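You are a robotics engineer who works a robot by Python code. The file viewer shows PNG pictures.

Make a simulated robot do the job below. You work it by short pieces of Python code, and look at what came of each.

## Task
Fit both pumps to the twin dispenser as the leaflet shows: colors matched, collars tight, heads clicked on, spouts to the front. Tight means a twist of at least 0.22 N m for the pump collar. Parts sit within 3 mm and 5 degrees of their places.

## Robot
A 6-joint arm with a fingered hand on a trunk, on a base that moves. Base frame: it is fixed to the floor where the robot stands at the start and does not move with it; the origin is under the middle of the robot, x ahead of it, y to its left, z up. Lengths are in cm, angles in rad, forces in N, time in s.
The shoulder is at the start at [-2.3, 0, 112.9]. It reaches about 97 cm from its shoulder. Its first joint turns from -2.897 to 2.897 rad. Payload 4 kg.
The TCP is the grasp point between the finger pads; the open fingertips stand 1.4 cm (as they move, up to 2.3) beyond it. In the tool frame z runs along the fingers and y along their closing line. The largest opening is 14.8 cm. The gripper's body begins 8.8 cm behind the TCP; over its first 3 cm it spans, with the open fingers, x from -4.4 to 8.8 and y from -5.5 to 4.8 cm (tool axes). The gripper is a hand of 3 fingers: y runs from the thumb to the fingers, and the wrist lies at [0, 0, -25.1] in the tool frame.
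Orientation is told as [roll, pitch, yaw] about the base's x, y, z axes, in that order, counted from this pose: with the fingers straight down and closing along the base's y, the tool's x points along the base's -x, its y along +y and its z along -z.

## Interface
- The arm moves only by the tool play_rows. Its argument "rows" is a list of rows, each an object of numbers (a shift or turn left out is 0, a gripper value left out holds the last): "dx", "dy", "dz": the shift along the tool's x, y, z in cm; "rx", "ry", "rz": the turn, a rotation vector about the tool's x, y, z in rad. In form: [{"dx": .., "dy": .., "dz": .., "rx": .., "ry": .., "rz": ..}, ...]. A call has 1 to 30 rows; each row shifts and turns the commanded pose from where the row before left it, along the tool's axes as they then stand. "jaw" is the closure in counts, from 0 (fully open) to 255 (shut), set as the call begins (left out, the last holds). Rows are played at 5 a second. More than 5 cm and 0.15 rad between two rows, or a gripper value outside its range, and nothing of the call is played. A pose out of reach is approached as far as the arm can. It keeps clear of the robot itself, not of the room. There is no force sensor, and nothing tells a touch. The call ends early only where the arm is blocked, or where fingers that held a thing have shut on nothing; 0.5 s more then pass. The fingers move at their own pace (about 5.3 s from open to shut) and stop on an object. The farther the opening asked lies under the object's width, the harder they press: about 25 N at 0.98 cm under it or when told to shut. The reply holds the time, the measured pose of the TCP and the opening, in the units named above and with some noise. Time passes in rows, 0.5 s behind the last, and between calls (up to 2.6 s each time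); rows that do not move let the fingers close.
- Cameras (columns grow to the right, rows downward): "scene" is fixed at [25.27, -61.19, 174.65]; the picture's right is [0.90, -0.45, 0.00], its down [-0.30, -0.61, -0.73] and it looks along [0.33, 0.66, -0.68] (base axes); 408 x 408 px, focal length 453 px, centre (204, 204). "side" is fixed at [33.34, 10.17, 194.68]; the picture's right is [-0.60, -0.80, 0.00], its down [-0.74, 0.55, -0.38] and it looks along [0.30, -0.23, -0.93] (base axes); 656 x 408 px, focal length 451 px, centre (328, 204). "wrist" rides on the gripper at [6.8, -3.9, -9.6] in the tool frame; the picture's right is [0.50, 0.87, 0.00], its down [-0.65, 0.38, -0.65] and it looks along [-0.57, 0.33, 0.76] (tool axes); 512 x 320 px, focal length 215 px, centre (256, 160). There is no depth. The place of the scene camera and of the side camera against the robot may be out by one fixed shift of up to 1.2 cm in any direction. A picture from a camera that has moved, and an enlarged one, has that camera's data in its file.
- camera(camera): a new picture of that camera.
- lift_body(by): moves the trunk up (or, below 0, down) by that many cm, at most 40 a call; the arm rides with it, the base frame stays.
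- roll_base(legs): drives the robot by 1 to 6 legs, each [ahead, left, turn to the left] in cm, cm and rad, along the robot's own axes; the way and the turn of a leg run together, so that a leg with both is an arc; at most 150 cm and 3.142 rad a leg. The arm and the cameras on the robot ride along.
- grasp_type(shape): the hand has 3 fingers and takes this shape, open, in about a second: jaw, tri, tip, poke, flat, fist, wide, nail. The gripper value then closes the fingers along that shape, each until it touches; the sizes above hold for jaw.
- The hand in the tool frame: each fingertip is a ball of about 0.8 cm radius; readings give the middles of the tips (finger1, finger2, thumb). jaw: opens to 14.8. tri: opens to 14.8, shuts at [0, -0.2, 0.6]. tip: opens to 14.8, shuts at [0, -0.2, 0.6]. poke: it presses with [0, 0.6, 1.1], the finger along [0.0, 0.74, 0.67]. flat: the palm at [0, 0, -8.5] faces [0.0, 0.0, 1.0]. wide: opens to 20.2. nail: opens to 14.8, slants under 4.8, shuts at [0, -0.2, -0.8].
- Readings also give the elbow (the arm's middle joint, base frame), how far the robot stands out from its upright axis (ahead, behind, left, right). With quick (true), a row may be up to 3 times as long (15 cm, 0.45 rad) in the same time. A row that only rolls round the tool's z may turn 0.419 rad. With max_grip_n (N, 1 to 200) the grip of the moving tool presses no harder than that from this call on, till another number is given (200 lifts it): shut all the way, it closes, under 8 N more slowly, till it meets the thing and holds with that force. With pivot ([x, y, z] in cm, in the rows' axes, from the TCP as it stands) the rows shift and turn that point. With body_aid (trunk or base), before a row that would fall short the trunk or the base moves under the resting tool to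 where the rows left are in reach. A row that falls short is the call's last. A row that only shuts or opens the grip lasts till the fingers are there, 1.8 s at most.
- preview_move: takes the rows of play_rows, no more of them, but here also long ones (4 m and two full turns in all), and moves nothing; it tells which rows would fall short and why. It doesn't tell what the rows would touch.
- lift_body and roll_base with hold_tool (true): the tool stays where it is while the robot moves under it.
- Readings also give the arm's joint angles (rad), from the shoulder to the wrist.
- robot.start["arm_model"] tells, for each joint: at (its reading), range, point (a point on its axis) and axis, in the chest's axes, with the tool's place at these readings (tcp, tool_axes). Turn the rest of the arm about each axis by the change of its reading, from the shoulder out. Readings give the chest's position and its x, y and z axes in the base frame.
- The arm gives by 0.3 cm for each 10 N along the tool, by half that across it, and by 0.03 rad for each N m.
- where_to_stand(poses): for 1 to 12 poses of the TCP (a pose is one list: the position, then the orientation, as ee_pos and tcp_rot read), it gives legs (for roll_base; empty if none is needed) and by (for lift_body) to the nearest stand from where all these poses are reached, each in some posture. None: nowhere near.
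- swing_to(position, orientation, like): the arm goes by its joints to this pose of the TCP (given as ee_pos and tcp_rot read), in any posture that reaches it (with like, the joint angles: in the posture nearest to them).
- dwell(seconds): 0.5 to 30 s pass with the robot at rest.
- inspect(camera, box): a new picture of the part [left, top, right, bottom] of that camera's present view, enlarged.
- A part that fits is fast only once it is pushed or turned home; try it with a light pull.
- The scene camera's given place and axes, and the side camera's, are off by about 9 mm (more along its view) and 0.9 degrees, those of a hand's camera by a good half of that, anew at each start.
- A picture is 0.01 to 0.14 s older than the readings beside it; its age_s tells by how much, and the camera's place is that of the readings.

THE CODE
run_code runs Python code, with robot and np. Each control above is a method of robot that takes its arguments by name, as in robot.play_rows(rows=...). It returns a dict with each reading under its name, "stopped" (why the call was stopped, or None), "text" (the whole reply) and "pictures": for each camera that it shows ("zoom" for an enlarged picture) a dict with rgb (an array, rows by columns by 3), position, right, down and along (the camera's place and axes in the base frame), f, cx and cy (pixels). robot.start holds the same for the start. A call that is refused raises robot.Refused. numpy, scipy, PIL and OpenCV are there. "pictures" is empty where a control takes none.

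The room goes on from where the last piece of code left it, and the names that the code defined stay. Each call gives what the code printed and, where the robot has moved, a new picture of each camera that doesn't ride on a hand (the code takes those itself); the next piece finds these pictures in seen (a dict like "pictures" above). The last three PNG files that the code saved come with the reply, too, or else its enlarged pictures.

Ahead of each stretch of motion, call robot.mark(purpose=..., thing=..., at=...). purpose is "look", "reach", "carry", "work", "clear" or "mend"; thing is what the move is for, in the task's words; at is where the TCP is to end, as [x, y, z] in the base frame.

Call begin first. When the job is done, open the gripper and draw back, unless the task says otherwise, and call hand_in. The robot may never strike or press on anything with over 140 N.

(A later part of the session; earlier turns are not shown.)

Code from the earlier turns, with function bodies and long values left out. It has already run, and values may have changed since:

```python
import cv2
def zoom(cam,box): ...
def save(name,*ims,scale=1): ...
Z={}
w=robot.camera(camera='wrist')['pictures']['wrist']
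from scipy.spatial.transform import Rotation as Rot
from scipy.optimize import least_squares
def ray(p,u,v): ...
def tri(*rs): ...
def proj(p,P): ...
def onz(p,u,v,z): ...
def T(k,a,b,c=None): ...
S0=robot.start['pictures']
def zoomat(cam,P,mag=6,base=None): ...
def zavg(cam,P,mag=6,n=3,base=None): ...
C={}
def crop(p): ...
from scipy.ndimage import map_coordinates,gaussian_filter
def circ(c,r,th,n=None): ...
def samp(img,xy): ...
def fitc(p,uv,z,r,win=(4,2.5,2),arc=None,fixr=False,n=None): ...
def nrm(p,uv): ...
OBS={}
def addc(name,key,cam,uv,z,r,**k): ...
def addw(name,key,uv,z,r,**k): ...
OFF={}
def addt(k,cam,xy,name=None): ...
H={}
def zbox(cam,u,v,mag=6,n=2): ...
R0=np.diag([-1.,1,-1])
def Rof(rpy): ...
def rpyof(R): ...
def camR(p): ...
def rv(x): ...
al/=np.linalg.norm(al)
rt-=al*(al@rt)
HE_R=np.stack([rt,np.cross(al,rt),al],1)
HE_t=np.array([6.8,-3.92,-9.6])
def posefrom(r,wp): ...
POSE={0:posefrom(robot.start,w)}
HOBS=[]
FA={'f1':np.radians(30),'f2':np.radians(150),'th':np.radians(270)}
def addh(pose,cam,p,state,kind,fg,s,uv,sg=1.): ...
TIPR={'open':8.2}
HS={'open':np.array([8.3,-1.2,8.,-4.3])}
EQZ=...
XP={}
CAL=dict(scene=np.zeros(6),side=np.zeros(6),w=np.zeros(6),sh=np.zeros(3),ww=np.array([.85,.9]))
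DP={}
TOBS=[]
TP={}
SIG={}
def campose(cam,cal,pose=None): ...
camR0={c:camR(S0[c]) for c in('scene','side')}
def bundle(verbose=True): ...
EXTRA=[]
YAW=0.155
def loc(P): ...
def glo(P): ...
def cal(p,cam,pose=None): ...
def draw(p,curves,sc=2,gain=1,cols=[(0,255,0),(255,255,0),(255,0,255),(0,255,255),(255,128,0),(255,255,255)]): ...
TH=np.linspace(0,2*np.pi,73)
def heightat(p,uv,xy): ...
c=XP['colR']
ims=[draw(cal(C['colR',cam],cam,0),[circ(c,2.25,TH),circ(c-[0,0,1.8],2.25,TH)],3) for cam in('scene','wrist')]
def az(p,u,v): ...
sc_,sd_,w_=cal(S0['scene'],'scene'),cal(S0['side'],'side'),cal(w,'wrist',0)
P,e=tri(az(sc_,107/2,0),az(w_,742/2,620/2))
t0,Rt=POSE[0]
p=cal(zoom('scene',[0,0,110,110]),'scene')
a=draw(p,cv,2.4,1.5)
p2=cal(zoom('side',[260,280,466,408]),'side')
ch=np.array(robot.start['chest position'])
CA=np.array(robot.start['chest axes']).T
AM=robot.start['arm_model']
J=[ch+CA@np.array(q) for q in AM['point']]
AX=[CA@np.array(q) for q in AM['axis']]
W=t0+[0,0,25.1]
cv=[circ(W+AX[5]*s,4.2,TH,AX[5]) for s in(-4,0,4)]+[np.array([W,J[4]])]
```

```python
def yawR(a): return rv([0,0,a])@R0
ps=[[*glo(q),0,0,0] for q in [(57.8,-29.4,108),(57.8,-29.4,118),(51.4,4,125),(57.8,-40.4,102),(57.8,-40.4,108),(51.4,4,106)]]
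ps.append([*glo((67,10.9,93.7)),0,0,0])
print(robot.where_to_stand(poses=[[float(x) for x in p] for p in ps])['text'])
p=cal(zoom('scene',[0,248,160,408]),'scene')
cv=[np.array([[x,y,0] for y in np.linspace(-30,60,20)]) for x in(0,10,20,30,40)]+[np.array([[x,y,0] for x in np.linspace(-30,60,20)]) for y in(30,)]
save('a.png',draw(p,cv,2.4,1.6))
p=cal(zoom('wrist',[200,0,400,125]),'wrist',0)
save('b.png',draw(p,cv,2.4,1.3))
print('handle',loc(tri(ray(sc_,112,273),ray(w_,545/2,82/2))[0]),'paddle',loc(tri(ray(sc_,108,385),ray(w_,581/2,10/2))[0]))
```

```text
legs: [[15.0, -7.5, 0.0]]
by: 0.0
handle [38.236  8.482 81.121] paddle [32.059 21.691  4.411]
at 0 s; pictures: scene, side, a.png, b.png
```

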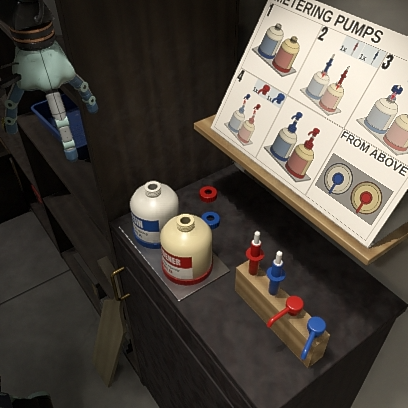

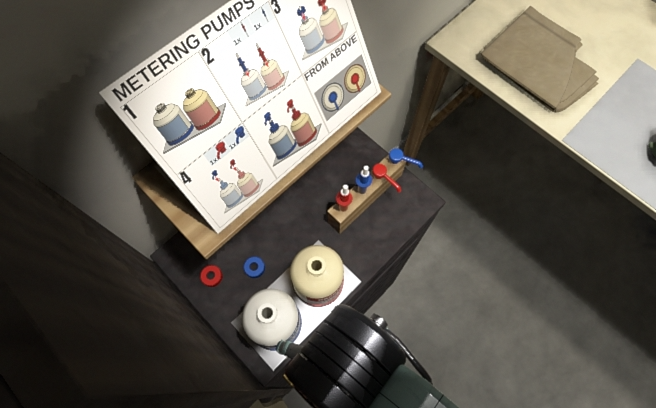

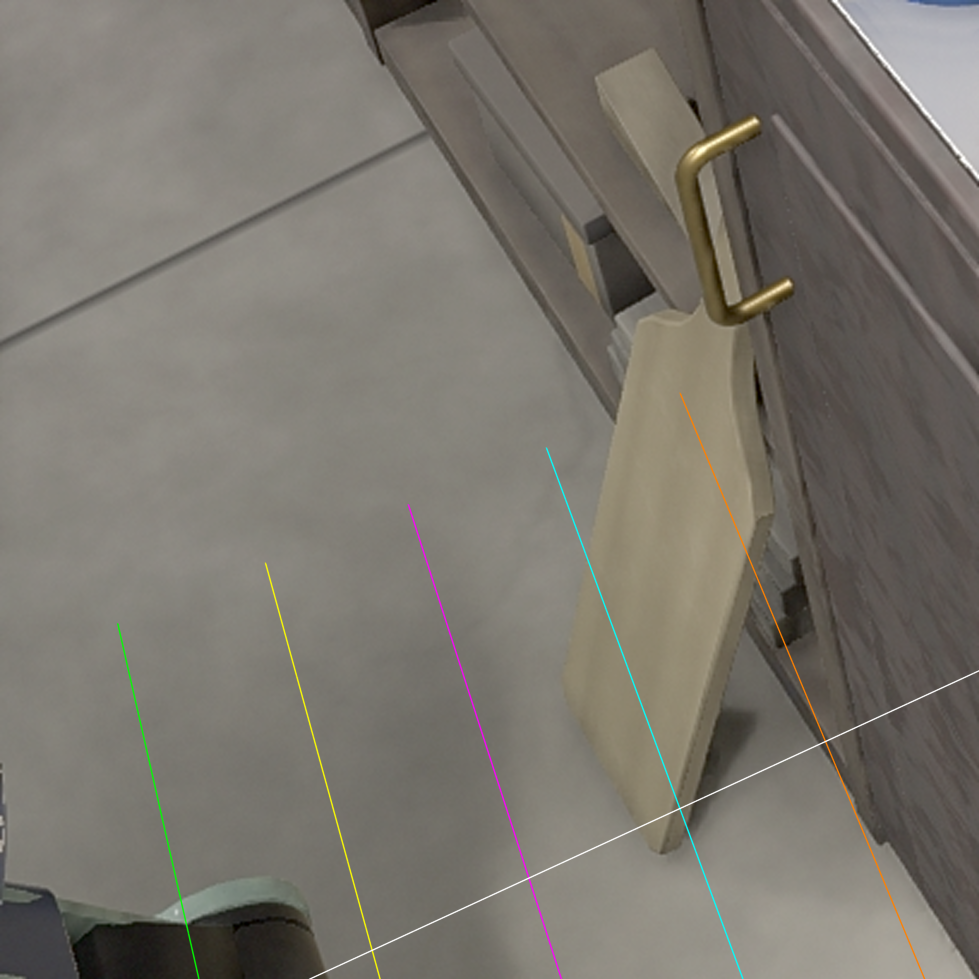

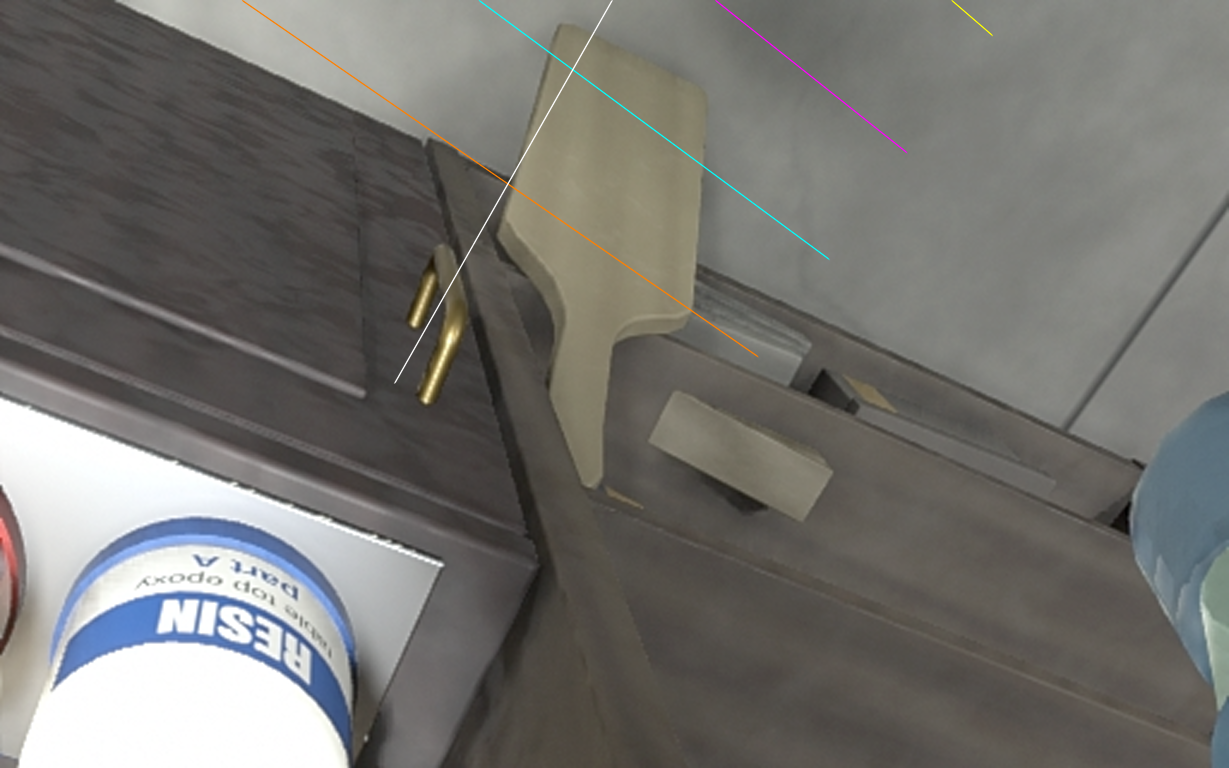

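```python
AMp=np.array(AM['point']);AMa=np.array(AM['axis']);AMq=np.array(AM['at']);AMr=np.array(AM['range'])
AMR=Rot.from_matrix(np.array(AM['tool_axes']).T).as_matrix();CA=Rot.from_matrix(CA).as_matrix()
def fk(q,chest):
    t,R=chest;fr=[]
    for i in range(7):
        if i!=2:
            Ri=rv(AMa[i]/np.linalg.norm(AMa[i])*(q[i]-AMq[i]));t=t+R@(AMp[i]-Ri@AMp[i]);R=R@Ri
        fr.append((t,R))
    return t+R@AM['tcp'],R@AMR,fr
def ik(P,R,chest,q0=AMq):
    idx=[0,1,3,4,5,6]
    def f(x):
        q=np.zeros(7);q[idx]=x;t,Rr,_=fk(q,chest);return np.r_[t-P,25*Rot.from_matrix(Rr@R.T).as_rotvec()]
    o=least_squares(f,np.array(q0)[idx],method='lm');q=np.zeros(7);q[idx]=o.x;return q,np.linalg.norm(o.fun)
T12=np.linspace(0,2*np.pi,24,endpoint=False)
def cyl(a,b,r,n=4):
    a,b=np.array(a,float),np.array(b,float);ax=(b-a)/np.linalg.norm(b-a);e1=np.cross(ax,[.3,.5,.8]);e1/=np.linalg.norm(e1);e2=np.cross(ax,e1)
    return np.vstack([a+(b-a)*s+r*(np.cos(T12)[:,None]*e1+np.sin(T12)[:,None]*e2) for s in np.linspace(0,1,n)])
Wc=AMp[5];a6=AMa[5];a5=AMa[4];a7=AMa[6];n6=np.cross(a6,a7)
LK={'wrist':(4,np.vstack([cyl(Wc-3.3*a6,Wc+3.3*a6,3.85,7),cyl(Wc-3.5*a6,Wc+3.5*a6,2.5,2),cyl(Wc-4.15*a6,Wc-3.4*a6,.7,2),cyl(Wc-3.55*a6,Wc-3.55*a6-6*a5,.3,7)])),
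    'fore':(4,cyl(Wc-3*a5,Wc-30*a5,3.6,20)),
    'l6':(5,np.vstack([[Wc+s*a7+x*a6+y*n6 for s in np.linspace(2,7.3,6) for x in np.linspace(-3,3,5) for y in np.linspace(-3,3,5)],cyl(Wc-3.8*a6,Wc-3.8*a6+6*a7,.35,7)]))}
def handpts(rho):
    out={}
    out['hand']=np.vstack([cyl([0,0,-18],[0,0,-13.6],3.2),cyl([0,0,-12.5],[0,0,-8.6],3.7)]+[cyl([*(3.3*np.array([np.cos(a),np.sin(a)])),-8.5],[*(2.7*np.array([np.cos(a),np.sin(a)])),-12],1.5) for a in FA.values()])
    er=np.array([np.cos(-np.pi/6),np.sin(-np.pi/6),0]);et=np.cross([0,0,1],er)
    out['cam']=np.array([er*r+et*s+[0,0,z] for r in(5,7,8.3,9.6) for s in(-1.5,0,1.5) for z in(-8.9,-10.5,-12.3)])
    f=[]
    for a in FA.values():
        e=np.array([np.cos(a),np.sin(a),0]);k=e*(max(rho,.5*rho+2.7)+.3)+[0,0,-3.6]
        f+=[cyl(e*3.3+[0,0,-8.5],k,1.1),cyl(k,e*rho+[0,0,.6],.95,5)]
    out['fing']=np.vstack(f)
    return out
def sbox(P,lo,hi):
    d=np.maximum(np.array(lo)-P,P-np.array(hi));return np.linalg.norm(np.maximum(d,0),axis=1)+np.minimum(d.max(1),0)
def scyl(P,c,r,z0,z1,rr=0):
    d=np.stack([np.linalg.norm(P[:,:2]-c[:2],axis=1)-r+rr,np.maximum(z0-P[:,2],P[:,2]-z1+rr)],1);return np.linalg.norm(np.maximum(d,0),axis=1)+np.minimum(d.max(1),0)-rr
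def obst(P):
    P=P@rv([0,0,YAW]);L=loc(XP['ledFL']);o={}
    o['ledge']=sbox(P,[L[0]-.1,-45,L[2]-1.6],[85,L[1]+.1,L[2]+.1])
    o['leaf']=sbox(P,[65.1,-41,118],[85,1.3,121]) 
    o['cab']=sbox(P,[42.4,15.5,0],[85,90,200])
    for k in 'BR':
        c=loc(XP['neck'+k]);o['bot'+k]=np.minimum(scyl(P,c,5.7,90,c[2]-1.8,3),scyl(P,c,2.3,100,c[2]+.7));o['pump'+k]=scyl(P,c,1,100,c[2]+6.2)
    return o
def clear(P,R,chest,rho=3.8,q0=AMq,skip=()):
    q,e=ik(P,R,chest,q0);t,Rr,fr=fk(q,chest);out={}
    G={k:fr[i][0]+pts@fr[i][1].T for k,(i,pts) in LK.items()};G.update({k:P+pts@R.T for k,pts in handpts(rho).items()})
    for k,pts in G.items():
        for n,d in obst(pts).items():
            if (k,n) not in skip: out[k,n]=round(float(d.min()),2)
    return sorted(out.items(),key=lambda x:x[1]),q,e
def tiltR(du,dv,yaw):
    # wrist displaced by du,dv (local) from above the TCP
    up=glo([du,dv,np.sqrt(25.1**2-du**2-dv**2)])/25.1;ax=np.cross([0,0,1],up);s=np.linalg.norm(ax)
    return (rv(ax/s*np.arcsin(s)) if s>1e-9 else np.eye(3))@yawR(yaw)
for b in [(10.7,-2),(10.5,1),(10.7,-6)]:
    chest=(ch+[*b,0],CA);print(b,'blue head',ik(glo([57.8,-40.4,107]),yawR(-1.3),chest))
    for du in(-2,-3.5,-5,-6.5,-8,-9.5):
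        best=max([(clear(XP['colR']+[0,0,0],tiltR(du,dv,.7),chest)[0][:3],dv) for dv in(2.6,2.9,3.2,3.5)],key=lambda x:x[0][0][1]);print(du,best,np.degrees(np.arcsin(np.hypot(du,best[1])/25.1)).round(1))
```

```text
(10.7, -2) blue head (array([ 0.509,  0.62 ,  0.   ,  1.122,  0.065,  1.287, -0.794]), np.float64(2.2671889732137982e-14))
-2 ([(('wrist', 'ledge'), 0.45), (('wrist', 'cab'), 0.5), (('l6', 'ledge'), 0.75)], 3.2) 8.6
-3.5 ([(('wrist', 'ledge'), 0.37), (('wrist', 'cab'), 0.41), (('l6', 'ledge'), 0.79)], 3.2) 10.9
-5 ([(('wrist', 'ledge'), 0.46), (('wrist', 'cab'), 0.64), (('l6', 'ledge'), 0.64)], 2.9) 13.3
-6.5 ([(('wrist', 'ledge'), 0.54), (('l6', 'ledge'), 0.54), (('wrist', 'cab'), 0.85)], 2.6) 16.2
-8 ([(('wrist', 'cab'), 0.72), (('l6', 'ledge'), 0.73), (('wrist', 'ledge'), 0.97)], 2.6) 19.6
-9.5 ([(('wrist', 'cab'), 0.6), (('l6', 'ledge'), 1.42), (('l6', 'cab'), 1.63)], 2.6) 23.1
(10.5, 1) blue head (array([ 0.55 ,  0.679,  0.   ,  1.018,  0.069,  1.334, -0.833]), np.float64(2.966466976014692e-14))
-2 ([(('wrist', 'ledge'), 0.56), (('wrist', 'cab'), 0.61), (('l6', 'ledge'), 0.69)], 3.2) 8.6
-3.5 ([(('wrist', 'ledge'), 0.47), (('wrist', 'cab'), 0.51), (('l6', 'ledge'), 0.75)], 3.2) 10.9
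-5 ([(('wrist', 'ledge'), 0.51), (('l6', 'ledge'), 0.57), (('wrist', 'cab'), 0.74)], 2.9) 13.3
-6.5 ([(('wrist', 'cab'), 0.61), (('l6', 'ledge'), 0.74), (('wrist', 'ledge'), 0.78)], 2.9) 16.5
-8 ([(('l6', 'ledge'), 0.65), (('wrist', 'cab'), 0.8), (('wrist', 'ledge'), 0.97)], 2.6) 19.6
-9.5 ([(('wrist', 'cab'), 0.66), (('l6', 'ledge'), 1.43), (('l6', 'cab'), 1.65)], 2.6) 23.1
(10.7, -6) blue head (array([ 0.448,  0.561,  0.   ,  1.222,  0.059,  1.242, -0.735]), np.float64(3.7406766232927714e-14))
-2 ([(('wrist', 'ledge'), 0.34), (('wrist', 'cab'), 0.39), (('l6', 'ledge'), 0.7)], 3.2) 8.6
-3.5 ([(('wrist', 'ledge'), 0.25), (('wrist', 'cab'), 0.3), (('l6', 'ledge'), 0.71)], 3.2) 10.9
-5 ([(('wrist', 'ledge'), 0.29), (('wrist', 'cab'), 0.54), (('l6', 'ledge'), 0.63)], 2.9) 13.3
-6.5 ([(('wrist', 'ledge'), 0.5), (('l6', 'ledge'), 0.64), (('wrist', 'cab'), 0.77)], 2.6) 16.2
-8 ([(('wrist', 'cab'), 0.66), (('l6', 'ledge'), 0.86), (('wrist', 'ledge'), 0.98)], 2.6) 19.6
-9.5 ([(('wrist', 'cab'), 0.57), (('l6', 'ledge'), 1.44), (('l6', 'cab'), 1.62)], 2.6) 23.1
at 0 s; pictures: none, as the robot has not moved
```

```python
robot.mark(purpose='reach',thing='blue pump',at=[44.3,7.1,130.3])
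r=robot.roll_base(legs=[[10.7,-1.0,0.0]]);print(r['text']);LAST=r
print(r['pictures'].keys())
w1=robot.camera(camera='wrist')['pictures']['wrist'];POSE[1]=posefrom(r,w1);print(POSE[1],w1['position']-POSE[1][1]@HE_t)
save('a.png',draw(cal(w1,'wrist',1),[XP[k] for k in XP],2))
```

```text
time: 1.5
ee_pos: [44.42, 7.16, 130.37]
tcp_rot: [0.0, -0.001, 0.001]
gripper_width: 14.79
shape: jaw
fingertips: [[7.05, 4.04, 0.63], [-7.1, 4.09, 0.68], [-0.04, -8.2, 0.55]]
joint angles: [-0.265, -0.162, 0.0, 1.574, -0.033, 1.604, -1.309]
elbow: [11.18, -1.61, 150.3]
trunk travel left (down, up): [-27.8, 3.9]
robot x, y, heading: [10.62, -1.01, -0.003]
stands out: [41.9, 27.5, 35.6, 26.0]
chest position: [5.51, -1.08, 113.16]
chest axes: [[0.9916, 0.0, -0.1296], [0.0, 1.0, 0.0001], [0.1296, -0.0001, 0.9916]]
dict_keys([])
(array([ 44.395,   7.168, 130.304]), array([[-1.   , -0.   ,  0.   ],
       [-0.   ,  1.   , -0.001],
       [-0.   , -0.001, -1.   ]])) [ 44.371   7.176 130.239]
at 2 s; pictures: scene, side, a.png
```

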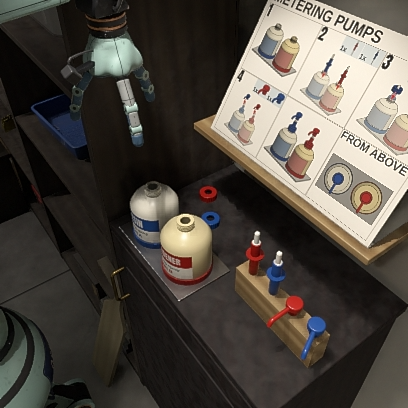

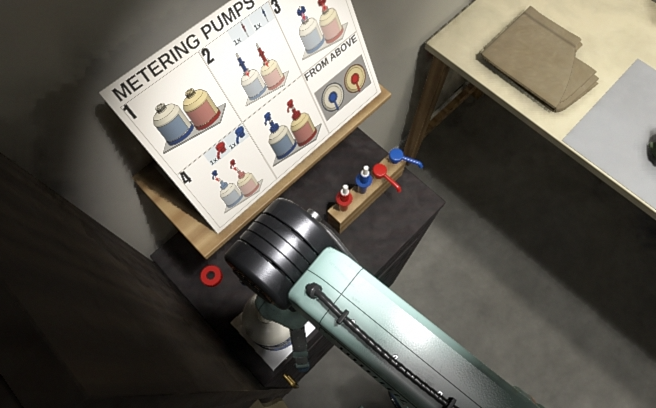

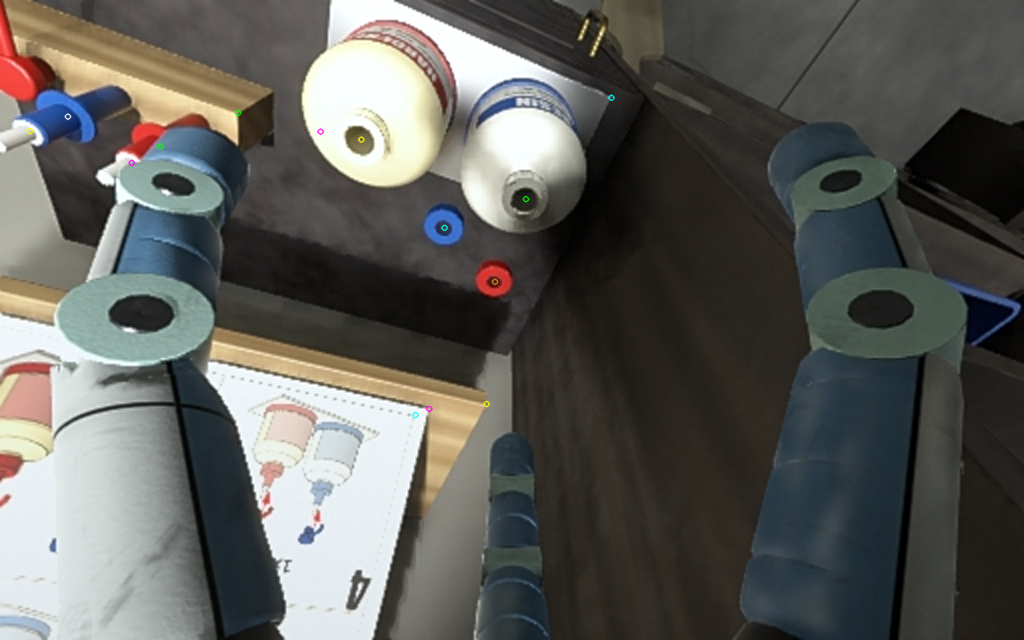

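```python
RAD={'neckB':1.07,'neckR':1.07,'colR':1.01,'colB':1.01,'brB':.81,'brR':.81}
def look(cam,P,pose=None,mag=6,n=2):
    b=cal(S0[cam],cam,pose);u,v=proj(b,P);return cal(zbox(cam,u,v,mag,n),cam,pose)
def coarse(p,c,r,W=14,th=TH[:-1],n=None):
    img=gaussian_filter(p['rgb'].astype(float),(1.2,1.2,0));q=proj(p,circ(c,r,th,n));tg=proj(p,circ(c,r,th+1e-3,n))-q;tg/=np.linalg.norm(tg,axis=1)[:,None];nn=np.stack([tg[:,1],-tg[:,0]],1)
    g=np.stack(np.meshgrid(np.arange(-W,W+1),np.arange(-W,W+1)),-1).reshape(-1,1,2)
    s=np.sqrt(np.linalg.norm(samp(img,q+g+nn)-samp(img,q+g-nn),axis=-1)).sum(1);return proj(p,c)+g[s.argmax(),0]
def autoobs(i,names,W=14):
    tiles=[]
    for k in names:
        b=cal(S0['wrist'],'wrist',i);q=proj(b,circ(XP[k],RAD[k],TH));sz=np.ptp(q,axis=0).max();mag=min(6,200/sz)
        p=look('wrist',XP[k],i,mag);C[k,'w%d'%i]=p;arc=None
        if k[:2]=='br':
            d=proj(p,XP[k]-[0,0,1])-proj(p,XP[k]);a=np.degrees(np.arctan2(-d[1],d[0]));arc=[(a-115,a+115)]
        o=fitc(p,coarse(p,XP[k],RAD[k],W),XP[k][2],RAD[k],arc=arc);OBS[k,'w%d'%i]=nrm(p,o['uv']);print(k,o['c']-XP[k],round(o['r'],3),round(o['res'],2),o['n'])
        tiles.append(draw(p,[circ(o['c'],o['r'],TH)],1)[:,96:416])
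    return tiles
def cornertiles(i,names):
    tl=[]
    for k in names:
        p=look('wrist',XP[k],i);C[k,'w%d'%i]=p;u,v=proj(p,XP[k]);l=int(np.clip(u-50,0,412));t=int(np.clip(v-50,0,220));OFF[k,'w%d'%i]=(l,t)
        tl.append(cv2.resize(p['rgb'][t:t+100,l:l+100].astype(np.uint8),None,fx=3,fy=3,interpolation=cv2.INTER_CUBIC))
    return tl
def getpose(i): return (POSE[i][0]+DP[i][:3],rv(DP[i][3:])@POSE[i][1]) if i in DP else POSE[i]
def autodisc(i,cam,state,items,W=10):
    t,R=getpose(i);tl=[]
    for kind,fg,s in items:
        a=FA[fg];er=np.array([np.cos(a),np.sin(a),0]);et=np.array([-np.sin(a),np.cos(a),0]);h=HS[state];j=0 if kind=='A' else 1
        P=t+R@(er*h[2*j]+[0,0,h[2*j+1]]+s*CAL['ww'][j]*et);p=look(cam,P,i);tl.append((p,P))
    return tl
tl=autoobs(1,['neckB','neckR','colR','colB','brB']);ct=cornertiles(1,['plFL','blkFL','lfBL','lfBLi','ledFL'])
save('a.png',np.vstack([np.hstack(ct),np.hstack(tl)[:,:1500]]))
t1,R1=POSE[1];chest=(np.array(LAST['chest position']),CA);q,e=ik(t1,R1,chest);fr=fk(q,chest)[2]
def dots(p,P,sc=2,gain=1.3):
    a=draw(p,[],sc,gain)
    for x in proj(p,P)*sc: cv2.circle(a,(int(x[0]),int(x[1])),1,(255,255,0),-1)
    return a
PTS=np.vstack([fr[i][0]+pts@fr[i][1].T for k,(i,pts) in LK.items()]+[t1+handpts(8.2)['cam']@R1.T])
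H['s1']=look('scene',t1+[-1,0,9.5],mag=3);H['d1']=look('side',t1+[-3,0,25],mag=2.4)
save('b.png',dots(H['s1'],PTS,2.5));save('c.png',dots(H['d1'],PTS))
```

```text
neckB [ 0.119 -0.056  0.   ] 1.069 0.19 114
neckR [ 0.134 -0.076  0.   ] 1.07 0.1 120
colR [ 0.115 -0.054  0.   ] 1.012 0.1 120
colB [ 0.119 -0.064  0.   ] 1.014 0.1 120
brB [ 0.168 -0.106  0.   ] 0.801 0.13 78
at 2 s; pictures: a.png, b.png, c.png
```

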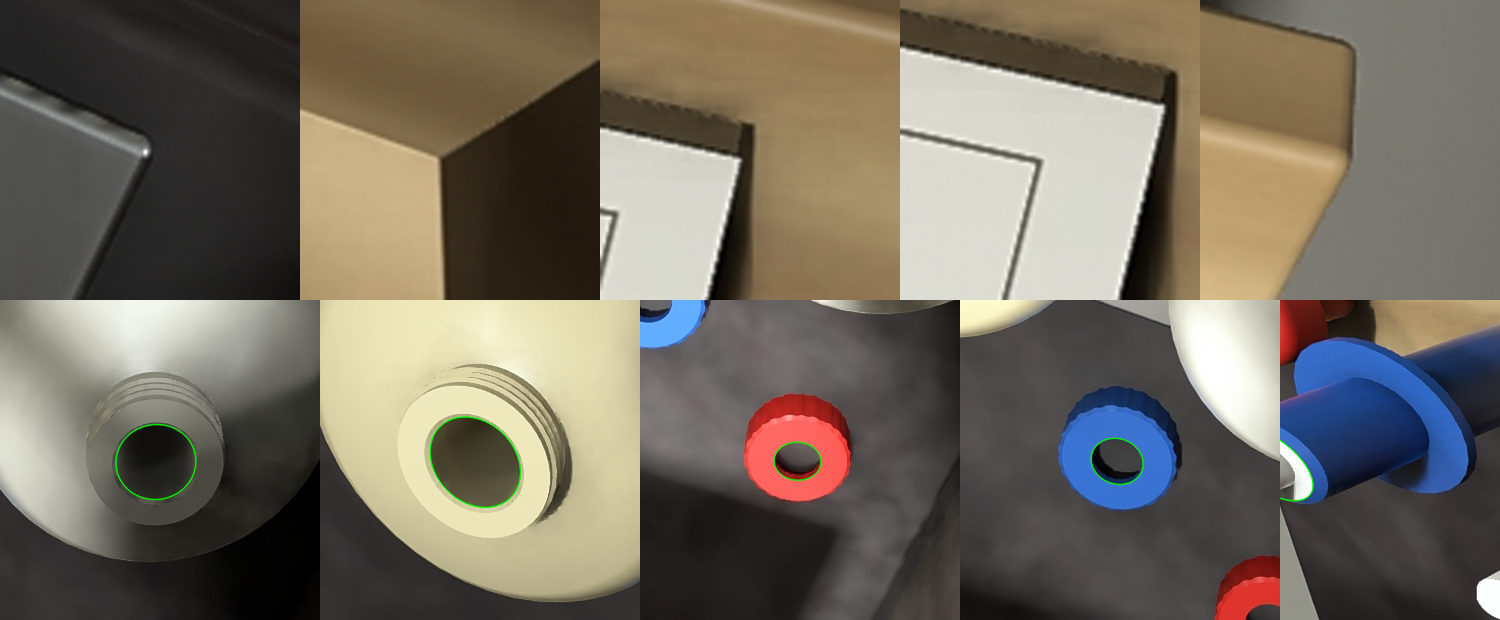

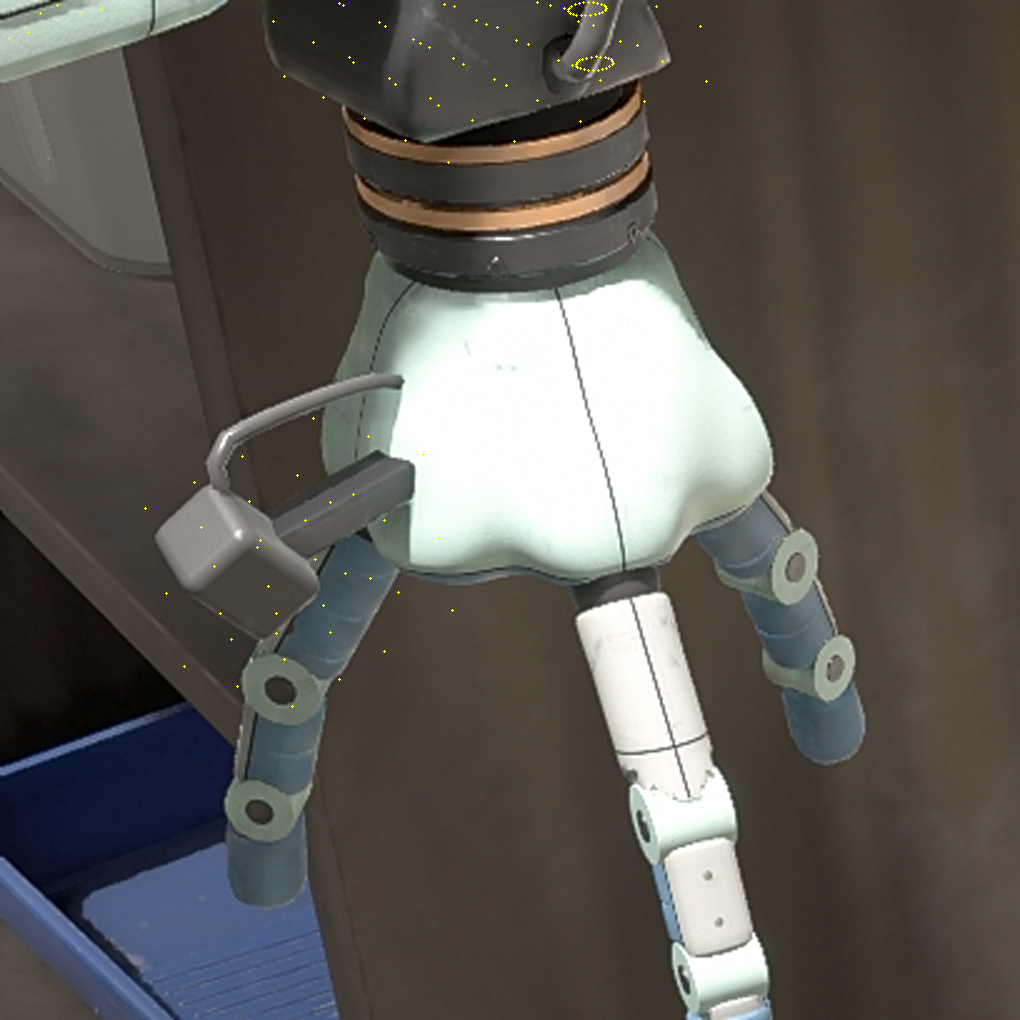

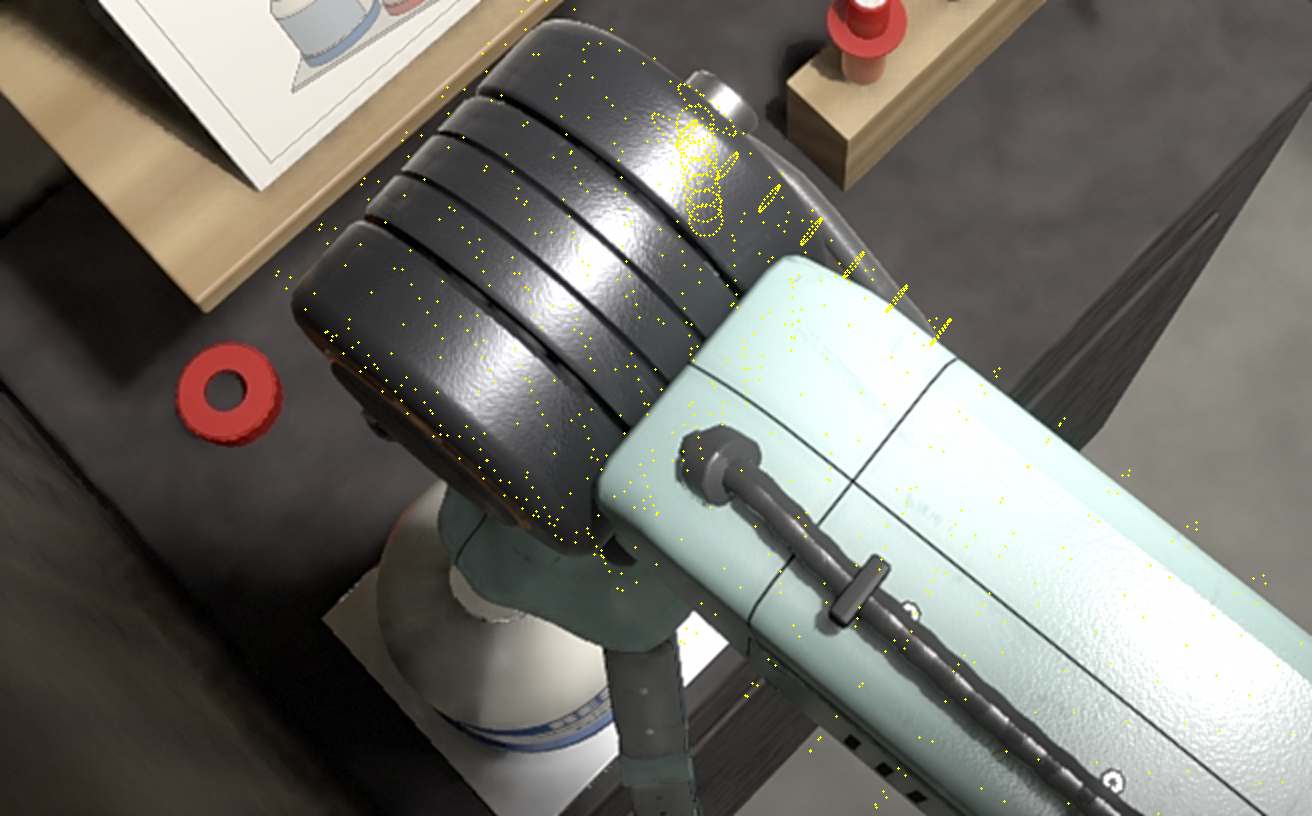

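```python
def addk(i,k,xy):
    c='w%d'%i;l,t=OFF[k,c];OBS[k,c]=nrm(C[k,c],(l+(xy[0]%300)/3,t+(xy[1]%300)/3))
addk(1,'plFL',(142,156));addk(1,'blkFL',(442,159));addk(1,'lfBL',(741,159));addk(1,'lfBLi',(1041,162));addk(1,'ledFL',(1346,158))
p=H['s1']
for kind,fg,s,uv in [('B','f1',-1,(280,690.5)),('A','f1',-1,(259.5,812)),('B','f2',1,(796,569)),('A','f2',1,(835.5,668.5)),('B','th',-1,(643,824)),('A','th',-1,(684,979))]:
    addh(1,'scene',p,'open',kind,fg,s if fg!='th' else 1,np.array(uv)/2.5,0.6)
bundle()
from scipy.interpolate import CubicSpline
from scipy.spatial.transform import Slerp
def path(start,wps,vmax=3.0,wmax=.13,acc=1.0,blend=0.,vend=None):
    """poses at row times through the waypoints; corners rounded by blend cm"""
    P=[start[0]]+[np.asarray(x[0],float) for x in wps];Rs=[start[1]]+[x[1] for x in wps]
    k=vmax/wmax
    seg=[max(np.linalg.norm(P[i+1]-P[i]),k*Rot.from_matrix(Rs[i].T@Rs[i+1]).magnitude(),1e-6) for i in range(len(P)-1)]
    s=np.r_[0,np.cumsum(seg)];L=s[-1];sl=Slerp(s,Rot.from_matrix(Rs));P=np.array(P)
    n=1
    while True:
        i=np.arange(n);v=np.minimum(vmax,np.minimum(acc*(i+1),(vend or acc)*(n-i)))
        if v.sum()>=L-1e-9: break
        n+=1
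    ss=np.cumsum(v)*L/v.sum();out=[]
    for x in ss:
        b=min(blend,x,max(L-x,0));xs=np.clip(x+np.linspace(-b,b,15),0,L)
        out.append((np.array([np.interp(xs,s,P[:,j]).mean() for j in range(3)]),sl(xs).mean().as_matrix()))
    return out
def torows(start,poses):
    rows=[];t,R=start
    for t2,R2 in poses:
        d=R.T@(t2-t);a=Rot.from_matrix(R.T@R2).as_rotvec()
        rows.append({k:round(float(x),5) for k,x in zip(['dx','dy','dz','rx','ry','rz'],np.r_[d,a]) if abs(x)>5e-6} or {'dz':0.0});t,R=t2,R2
    return rows
CMD=(getpose(1)[0].copy(),yawR(0.001));LOG=[]
def play(poses,jaw=None,**kw):
    global CMD,LAST
    rows=torows(CMD,poses)
    if jaw is not None: kw['jaw']=jaw
    r=robot.play_rows(rows=rows,**kw);LAST=r;CMD=poses[-1];LOG.append((CMD,{k:v for k,v in r.items() if k!='pictures'}))
    print('t',r['time'],'stopped',r['stopped'],'pos',r['ee_pos'],'err',np.array(r['ee_pos'])-CMD[0],'rot err',Rot.from_matrix(Rof(r['tcp_rot'])@CMD[1].T).as_rotvec(),'w',r['gripper_width'],'\n  tips',r['fingertips'],'q',r['joint angles'],'chest',r['chest position'])
    return r
def chestnow(): return (np.array(LAST['chest position']),Rot.from_matrix(np.array(LAST['chest axes']).T).as_matrix())
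def check(poses,rho=3.8,skip=(),show=True):
    q=np.array(LAST['joint angles']);worst=99
    for i,(t,R) in enumerate(poses):
        c,q,e=clear(t,R,chestnow(),rho[i] if hasattr(rho,'__len__') else rho,q,skip);worst=min(worst,c[0][1])
        if show: print(i,loc(t),c[:2],q.round(2),'' if e<.01 else 'UNREACH')
    return worst
YP=-1.36
top=XP['brB']*[1,1,0]
ps=path(CMD,[(top+[-0.5,0.5,118.5],yawR(YP+.1)),(top+[0,0,114],yawR(YP))],blend=4)
check(ps,np.linspace(8.2,3.5,len(ps)));print(robot.preview_move(rows=torows(CMD,ps))['text'])
```

```text
cost 21.01639451670357 187 90
scene [ 0.887 -0.039 -0.61  -0.009  0.002  0.01 ] +- [0.346 0.385 0.394] 
side [-0.45   0.238 -0.14  -0.002 -0.003 -0.011] +- [0.336 0.324 0.421] 
w [ 0.194 -0.088  0.2   -0.003  0.001  0.006] +- [0.036 0.026 0.074] 
sh [ 0.199 -0.085 -0.631] +- [0.337 0.32  0.392] 
ww [0.823 0.912] +- [0.023 0.026] 
blkFL [ 58.504 -11.672 100.153] +- [0.106 0.101 0.158] ('uv', array([ 56.001, -20.564, 100.153]))
brB [ 61.837 -20.274 109.329] +- [0.111 0.128 0.121] ('uv', array([ 57.966, -29.577, 109.329]))
brR [ 60.915 -14.334 109.328] +- [0.106 0.107 0.121] ('uv', array([ 57.972, -23.566, 109.328]))
colB [63.294  8.925 94.093] +- [0.131 0.076 0.185] ('uv', array([63.913, -0.953, 94.093]))
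colR [67.278 17.845 94.094] +- [0.152 0.097 0.186] ('uv', array([69.227,  7.245, 94.094]))
flB [ 61.846 -20.265 106.015] +- [0.116 0.131 0.138] ('uv', array([ 57.976, -29.57 , 106.015]))
flR [ 60.919 -14.324 106.015] +- [0.112 0.11  0.137] ('uv', array([ 57.978, -23.557, 106.015]))
ledFL [ 62.418  15.191 118.223] +- [0.113 0.067 0.101] ('uv', array([ 64.015,   5.372, 118.223]))
lfBL [ 64.396  11.188 118.905] +- [0.118 0.061 0.098] ('uv', array([ 65.351,   1.112, 118.905]))
lfBLi [ 64.88   10.335 119.488] +- [0.12  0.06  0.097] ('uv', array([ 65.698,   0.195, 119.488]))
lfBR [ 70.923 -30.408 118.903] +- [0.149 0.17  0.1  ] ('uv', array([ 65.378, -40.993, 118.903]))
lfBRi [ 71.119 -29.451 119.486] +- [0.149 0.166 0.098] ('uv', array([ 65.72 , -40.077, 119.486]))
neckB [ 50.261  11.895 107.227] +- [0.074 0.057 0.124] ('uv', array([ 51.495,   3.993, 107.227]))
neckR [ 52.256  -0.979 107.226] +- [0.077 0.061 0.123] ('uv', array([ 51.479,  -9.035, 107.226]))
plBR [60.087 -6.717 92.854] +- [0.123 0.095 0.185] ('uv', array([ 58.33 , -15.913,  92.854]))
plFL [42.455 17.614 92.857] +- [0.081 0.086 0.184] ('uv', array([44.665, 10.848, 92.857]))
plFR [46.557 -8.779 92.861] +- [0.08  0.09  0.184] ('uv', array([ 44.644, -15.862,  92.861]))
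0 [ 0.02  -0.022  0.016 -0.001 -0.    -0.   ] +- [0.037 0.033 0.031] 
1 [-0.021  0.023 -0.012  0.     0.    -0.   ] +- [0.037 0.033 0.031] 
open [ 7.834 -1.443  6.647 -4.67 ] +- [0.037 0.064 0.033] 
  big (0, 'w', 'A', 'th') [2.741 0.556]
0 [ 45.318  -0.597 129.949] [(('fing', 'cab'), 10.04), (('wrist', 'cab'), 12.4)] [-0.24 -0.16  0.    1.57 -0.03  1.6  -1.3 ] 
1 [ 46.051  -2.298 129.263] [(('fing', 'cab'), 11.2), (('fing', 'leaf'), 12.96)] [-0.18 -0.14  0.    1.58 -0.02  1.58 -1.28] 
2 [ 47.15   -4.851 128.235] [(('fing', 'leaf'), 11.6), (('fing', 'ledge'), 12.47)] [-0.11 -0.11  0.    1.57 -0.01  1.55 -1.25] 
3 [ 48.249  -7.404 127.206] [(('fing', 'leaf'), 10.33), (('fing', 'ledge'), 11.15)] [-0.03 -0.08  0.    1.56 -0.    1.53 -1.21] 
4 [ 49.348  -9.956 126.177] [(('fing', 'leaf'), 9.16), (('fing', 'ledge'), 9.88)] [ 0.03 -0.04  0.    1.55  0.    1.5  -1.16] 
5 [ 50.447 -12.509 125.148] [(('fing', 'leaf'), 8.08), (('fing', 'ledge'), 8.67)] [ 0.09  0.    0.    1.53  0.01  1.49 -1.11] 
6 [ 51.546 -15.062 124.12 ] [(('fing', 'leaf'), 7.12), (('fing', 'ledge'), 7.52)] [ 0.15  0.05  0.    1.49  0.02  1.47 -1.06] 
7 [ 52.645 -17.614 123.091] [(('fing', 'leaf'), 6.29), (('fing', 'ledge'), 6.42)] [ 0.2   0.1   0.    1.46  0.03  1.46 -1.  ] 
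8 [ 53.744 -20.167 122.062] [(('fing', 'ledge'), 5.38), (('fing', 'leaf'), 5.61)] [ 0.24  0.16  0.    1.41  0.03  1.45 -0.93] 
9 [ 54.843 -22.719 121.034] [(('fing', 'ledge'), 4.41), (('fing', 'leaf'), 5.03)] [ 0.28  0.22  0.    1.36  0.04  1.44 -0.87] 
10 [ 55.942 -25.272 120.005] [(('fing', 'ledge'), 3.56), (('fing', 'leaf'), 4.42)] [ 0.32  0.28  0.    1.3   0.04  1.44 -0.79] 
11 [ 56.902 -27.46  118.659] [(('fing', 'ledge'), 2.99), (('fing', 'leaf'), 3.85)] [ 0.35  0.34  0.    1.25  0.04  1.44 -0.72] 
12 [ 57.64  -29.061 116.802] [(('fing', 'ledge'), 2.55), (('fing', 'leaf'), 3.32)] [ 0.37  0.38  0.    1.23  0.05  1.41 -0.65] 
13 [ 57.876 -29.453 114.976] [(('fing', 'ledge'), 2.22), (('fing', 'leaf'), 3.36)] [ 0.37  0.4   0.    1.25  0.05  1.37 -0.61] 
14 [ 57.966 -29.577 114.   ] [(('fing', 'ledge'), 2.27), (('fing', 'leaf'), 3.46)] [ 0.37  0.41  0.    1.27  0.05  1.34 -0.59] 
every row is in reach
fingertips at the last pose, as now bent (base frame): [[64.3, -12.5, 113.4], [67.3, -26.4, 113.4], [53.7, -22.0, 113.4]]
at 2 s; pictures: scene, side
```

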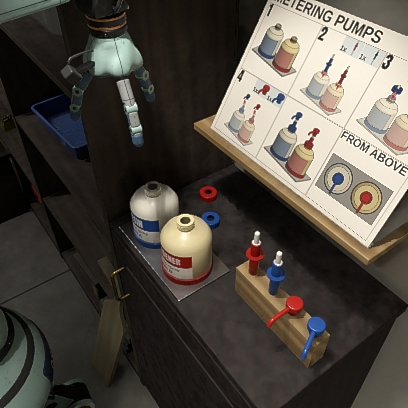

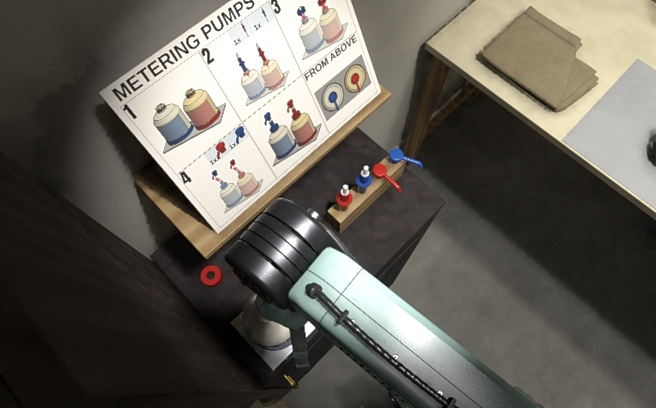

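```python
def mark(p,th,at): robot.mark(purpose=p,thing=th,at=[round(float(x),2) for x in at])
mark('reach','blue pump',top+[0,0,108.3])
r=play(ps,jaw=193)
def newpose():
    i=max(POSE)+1;wp=robot.camera(camera='wrist')['pictures']['wrist'];POSE[i]=posefrom(LAST,wp);WP[i]=wp;PCMD[i]=CMD;PREAD[i]={k:v for k,v in LAST.items() if k!='pictures'}
    print('pose',i,POSE[i][0],'-cmd',POSE[i][0]-CMD[0],Rot.from_matrix(POSE[i][1]@CMD[1].T).as_rotvec());return i
WP={0:w,1:w1};PCMD={};PREAD={}
i=newpose();print(r['text'])
save('a.png',draw(cal(WP[i],'wrist',i),[XP[k] for k in XP],2))
```

```text
t 5.0 stopped None pos [61.84, -20.46, 114.0] err [ 0.003 -0.186  0.   ] rot err [-0.002 -0.002  0.002] w 3.59 
  tips [[2.22, 1.32, 0.7], [-2.21, 1.28, 0.57], [0.08, -2.67, 0.59]] q [0.374, 0.41, 0.0, 1.271, 0.049, 1.337, -0.597] chest [5.46, -1.08, 113.15]
pose 2 [ 61.825 -20.475 113.946] -cmd [-0.013 -0.201 -0.054] [-0.    -0.002  0.002]
time: 5.0
ee_pos: [61.84, -20.46, 114.0]
tcp_rot: [0.002, -0.002, -1.358]
gripper_width: 3.59
shape: jaw
fingertips: [[2.22, 1.32, 0.7], [-2.21, 1.28, 0.57], [0.08, -2.67, 0.59]]
joint angles: [0.374, 0.41, 0.0, 1.271, 0.049, 1.337, -0.597]
elbow: [29.87, -7.76, 143.11]
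joints allow a turn about the tool's z of: [3.491, -2.269]
trunk travel left (down, up): [-27.8, 3.9]
robot x, y, heading: [10.66, -1.02, -0.003]
stands out: [56.2, 27.6, 35.7, 26.0]
chest position: [5.46, -1.08, 113.15]
chest axes: [[0.9917, 0.0, -0.1288], [0.0, 1.0, 0.0], [0.1288, 0.0, 0.9917]]
at 5 s; pictures: scene, side, a.png
```

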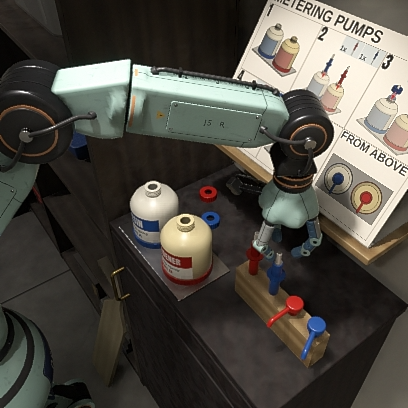

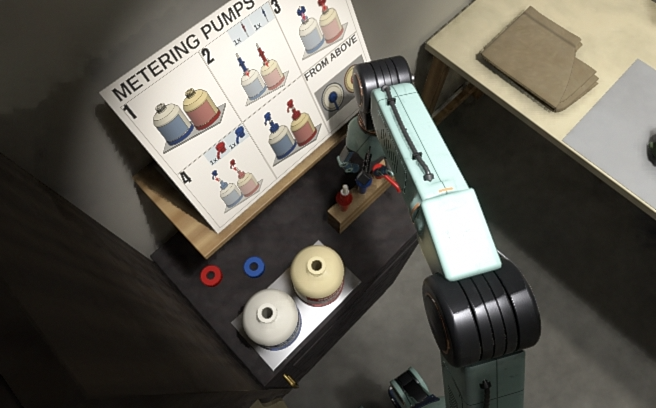

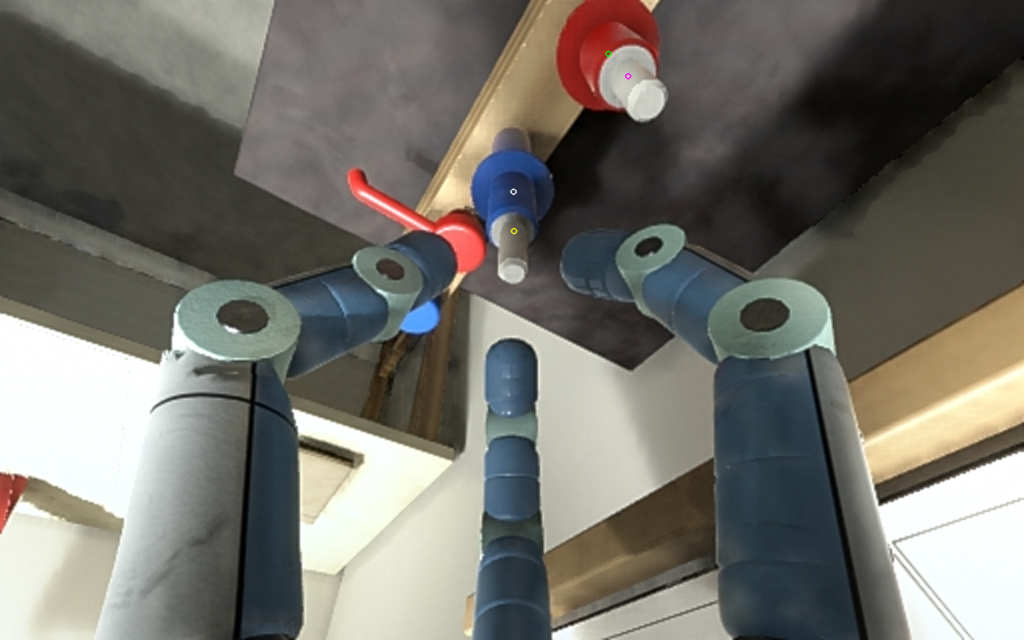

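```python
tl=autoobs(2,['brB','brR'],W=25)
def flobs(i,k,W=20):
    b=cal(S0['wrist'],'wrist',i);q=proj(b,circ(XP[k],1.78,TH));p=look('wrist',XP[k],i,min(6,220/np.ptp(q,axis=0).max()));C[k,'w%d'%i]=p
    d=proj(p,XP[k]-[0,0,1])-proj(p,XP[k]);a=np.degrees(np.arctan2(-d[1],d[0]))
    o=fitc(p,coarse(p,XP[k],1.78,W),XP[k][2],1.78,win=(6,3,2),arc=[(a+90,a+140),(a-140,a-90)]);print(k,o['c']-XP[k],o['r'],o['res'],o['n'])
    return draw(p,[circ(o['c'],o['r'],TH)],1)[:,96:416]
tl+=[flobs(2,'flB'),flobs(2,'flR')]
t2,R2=POSE[2];print(fk(LAST['joint angles'],chestnow())[0])
H['s2']=look('scene',t2+[0,0,1.5],mag=5.5)
H['w2a']=zbox('wrist',170,145,3.6);H['w2b']=zbox('wrist',345,140,3.6)
save('a.png',*tl);save('b.png',draw(H['s2'],[t2+R2@x for x in LAST['fingertips']],2.5,1.3));save('c.png',H['w2a']['rgb'],H['w2b']['rgb'],scale=1.5)
```

```text
brB [ 0.007 -0.082  0.   ] 0.806 0.1 78
brR [ 0.011 -0.046  0.   ] 0.807 0.18 79
flB [ 0.006 -0.089  0.   ] 1.7561456169532834 0.18381142499624076 34
flR [ 0.022 -0.053  0.   ] 1.7537507348662609 0.2021976601855605 35
[ 61.837 -20.527 113.846]
at 5 s; pictures: a.png, b.png, c.png
```

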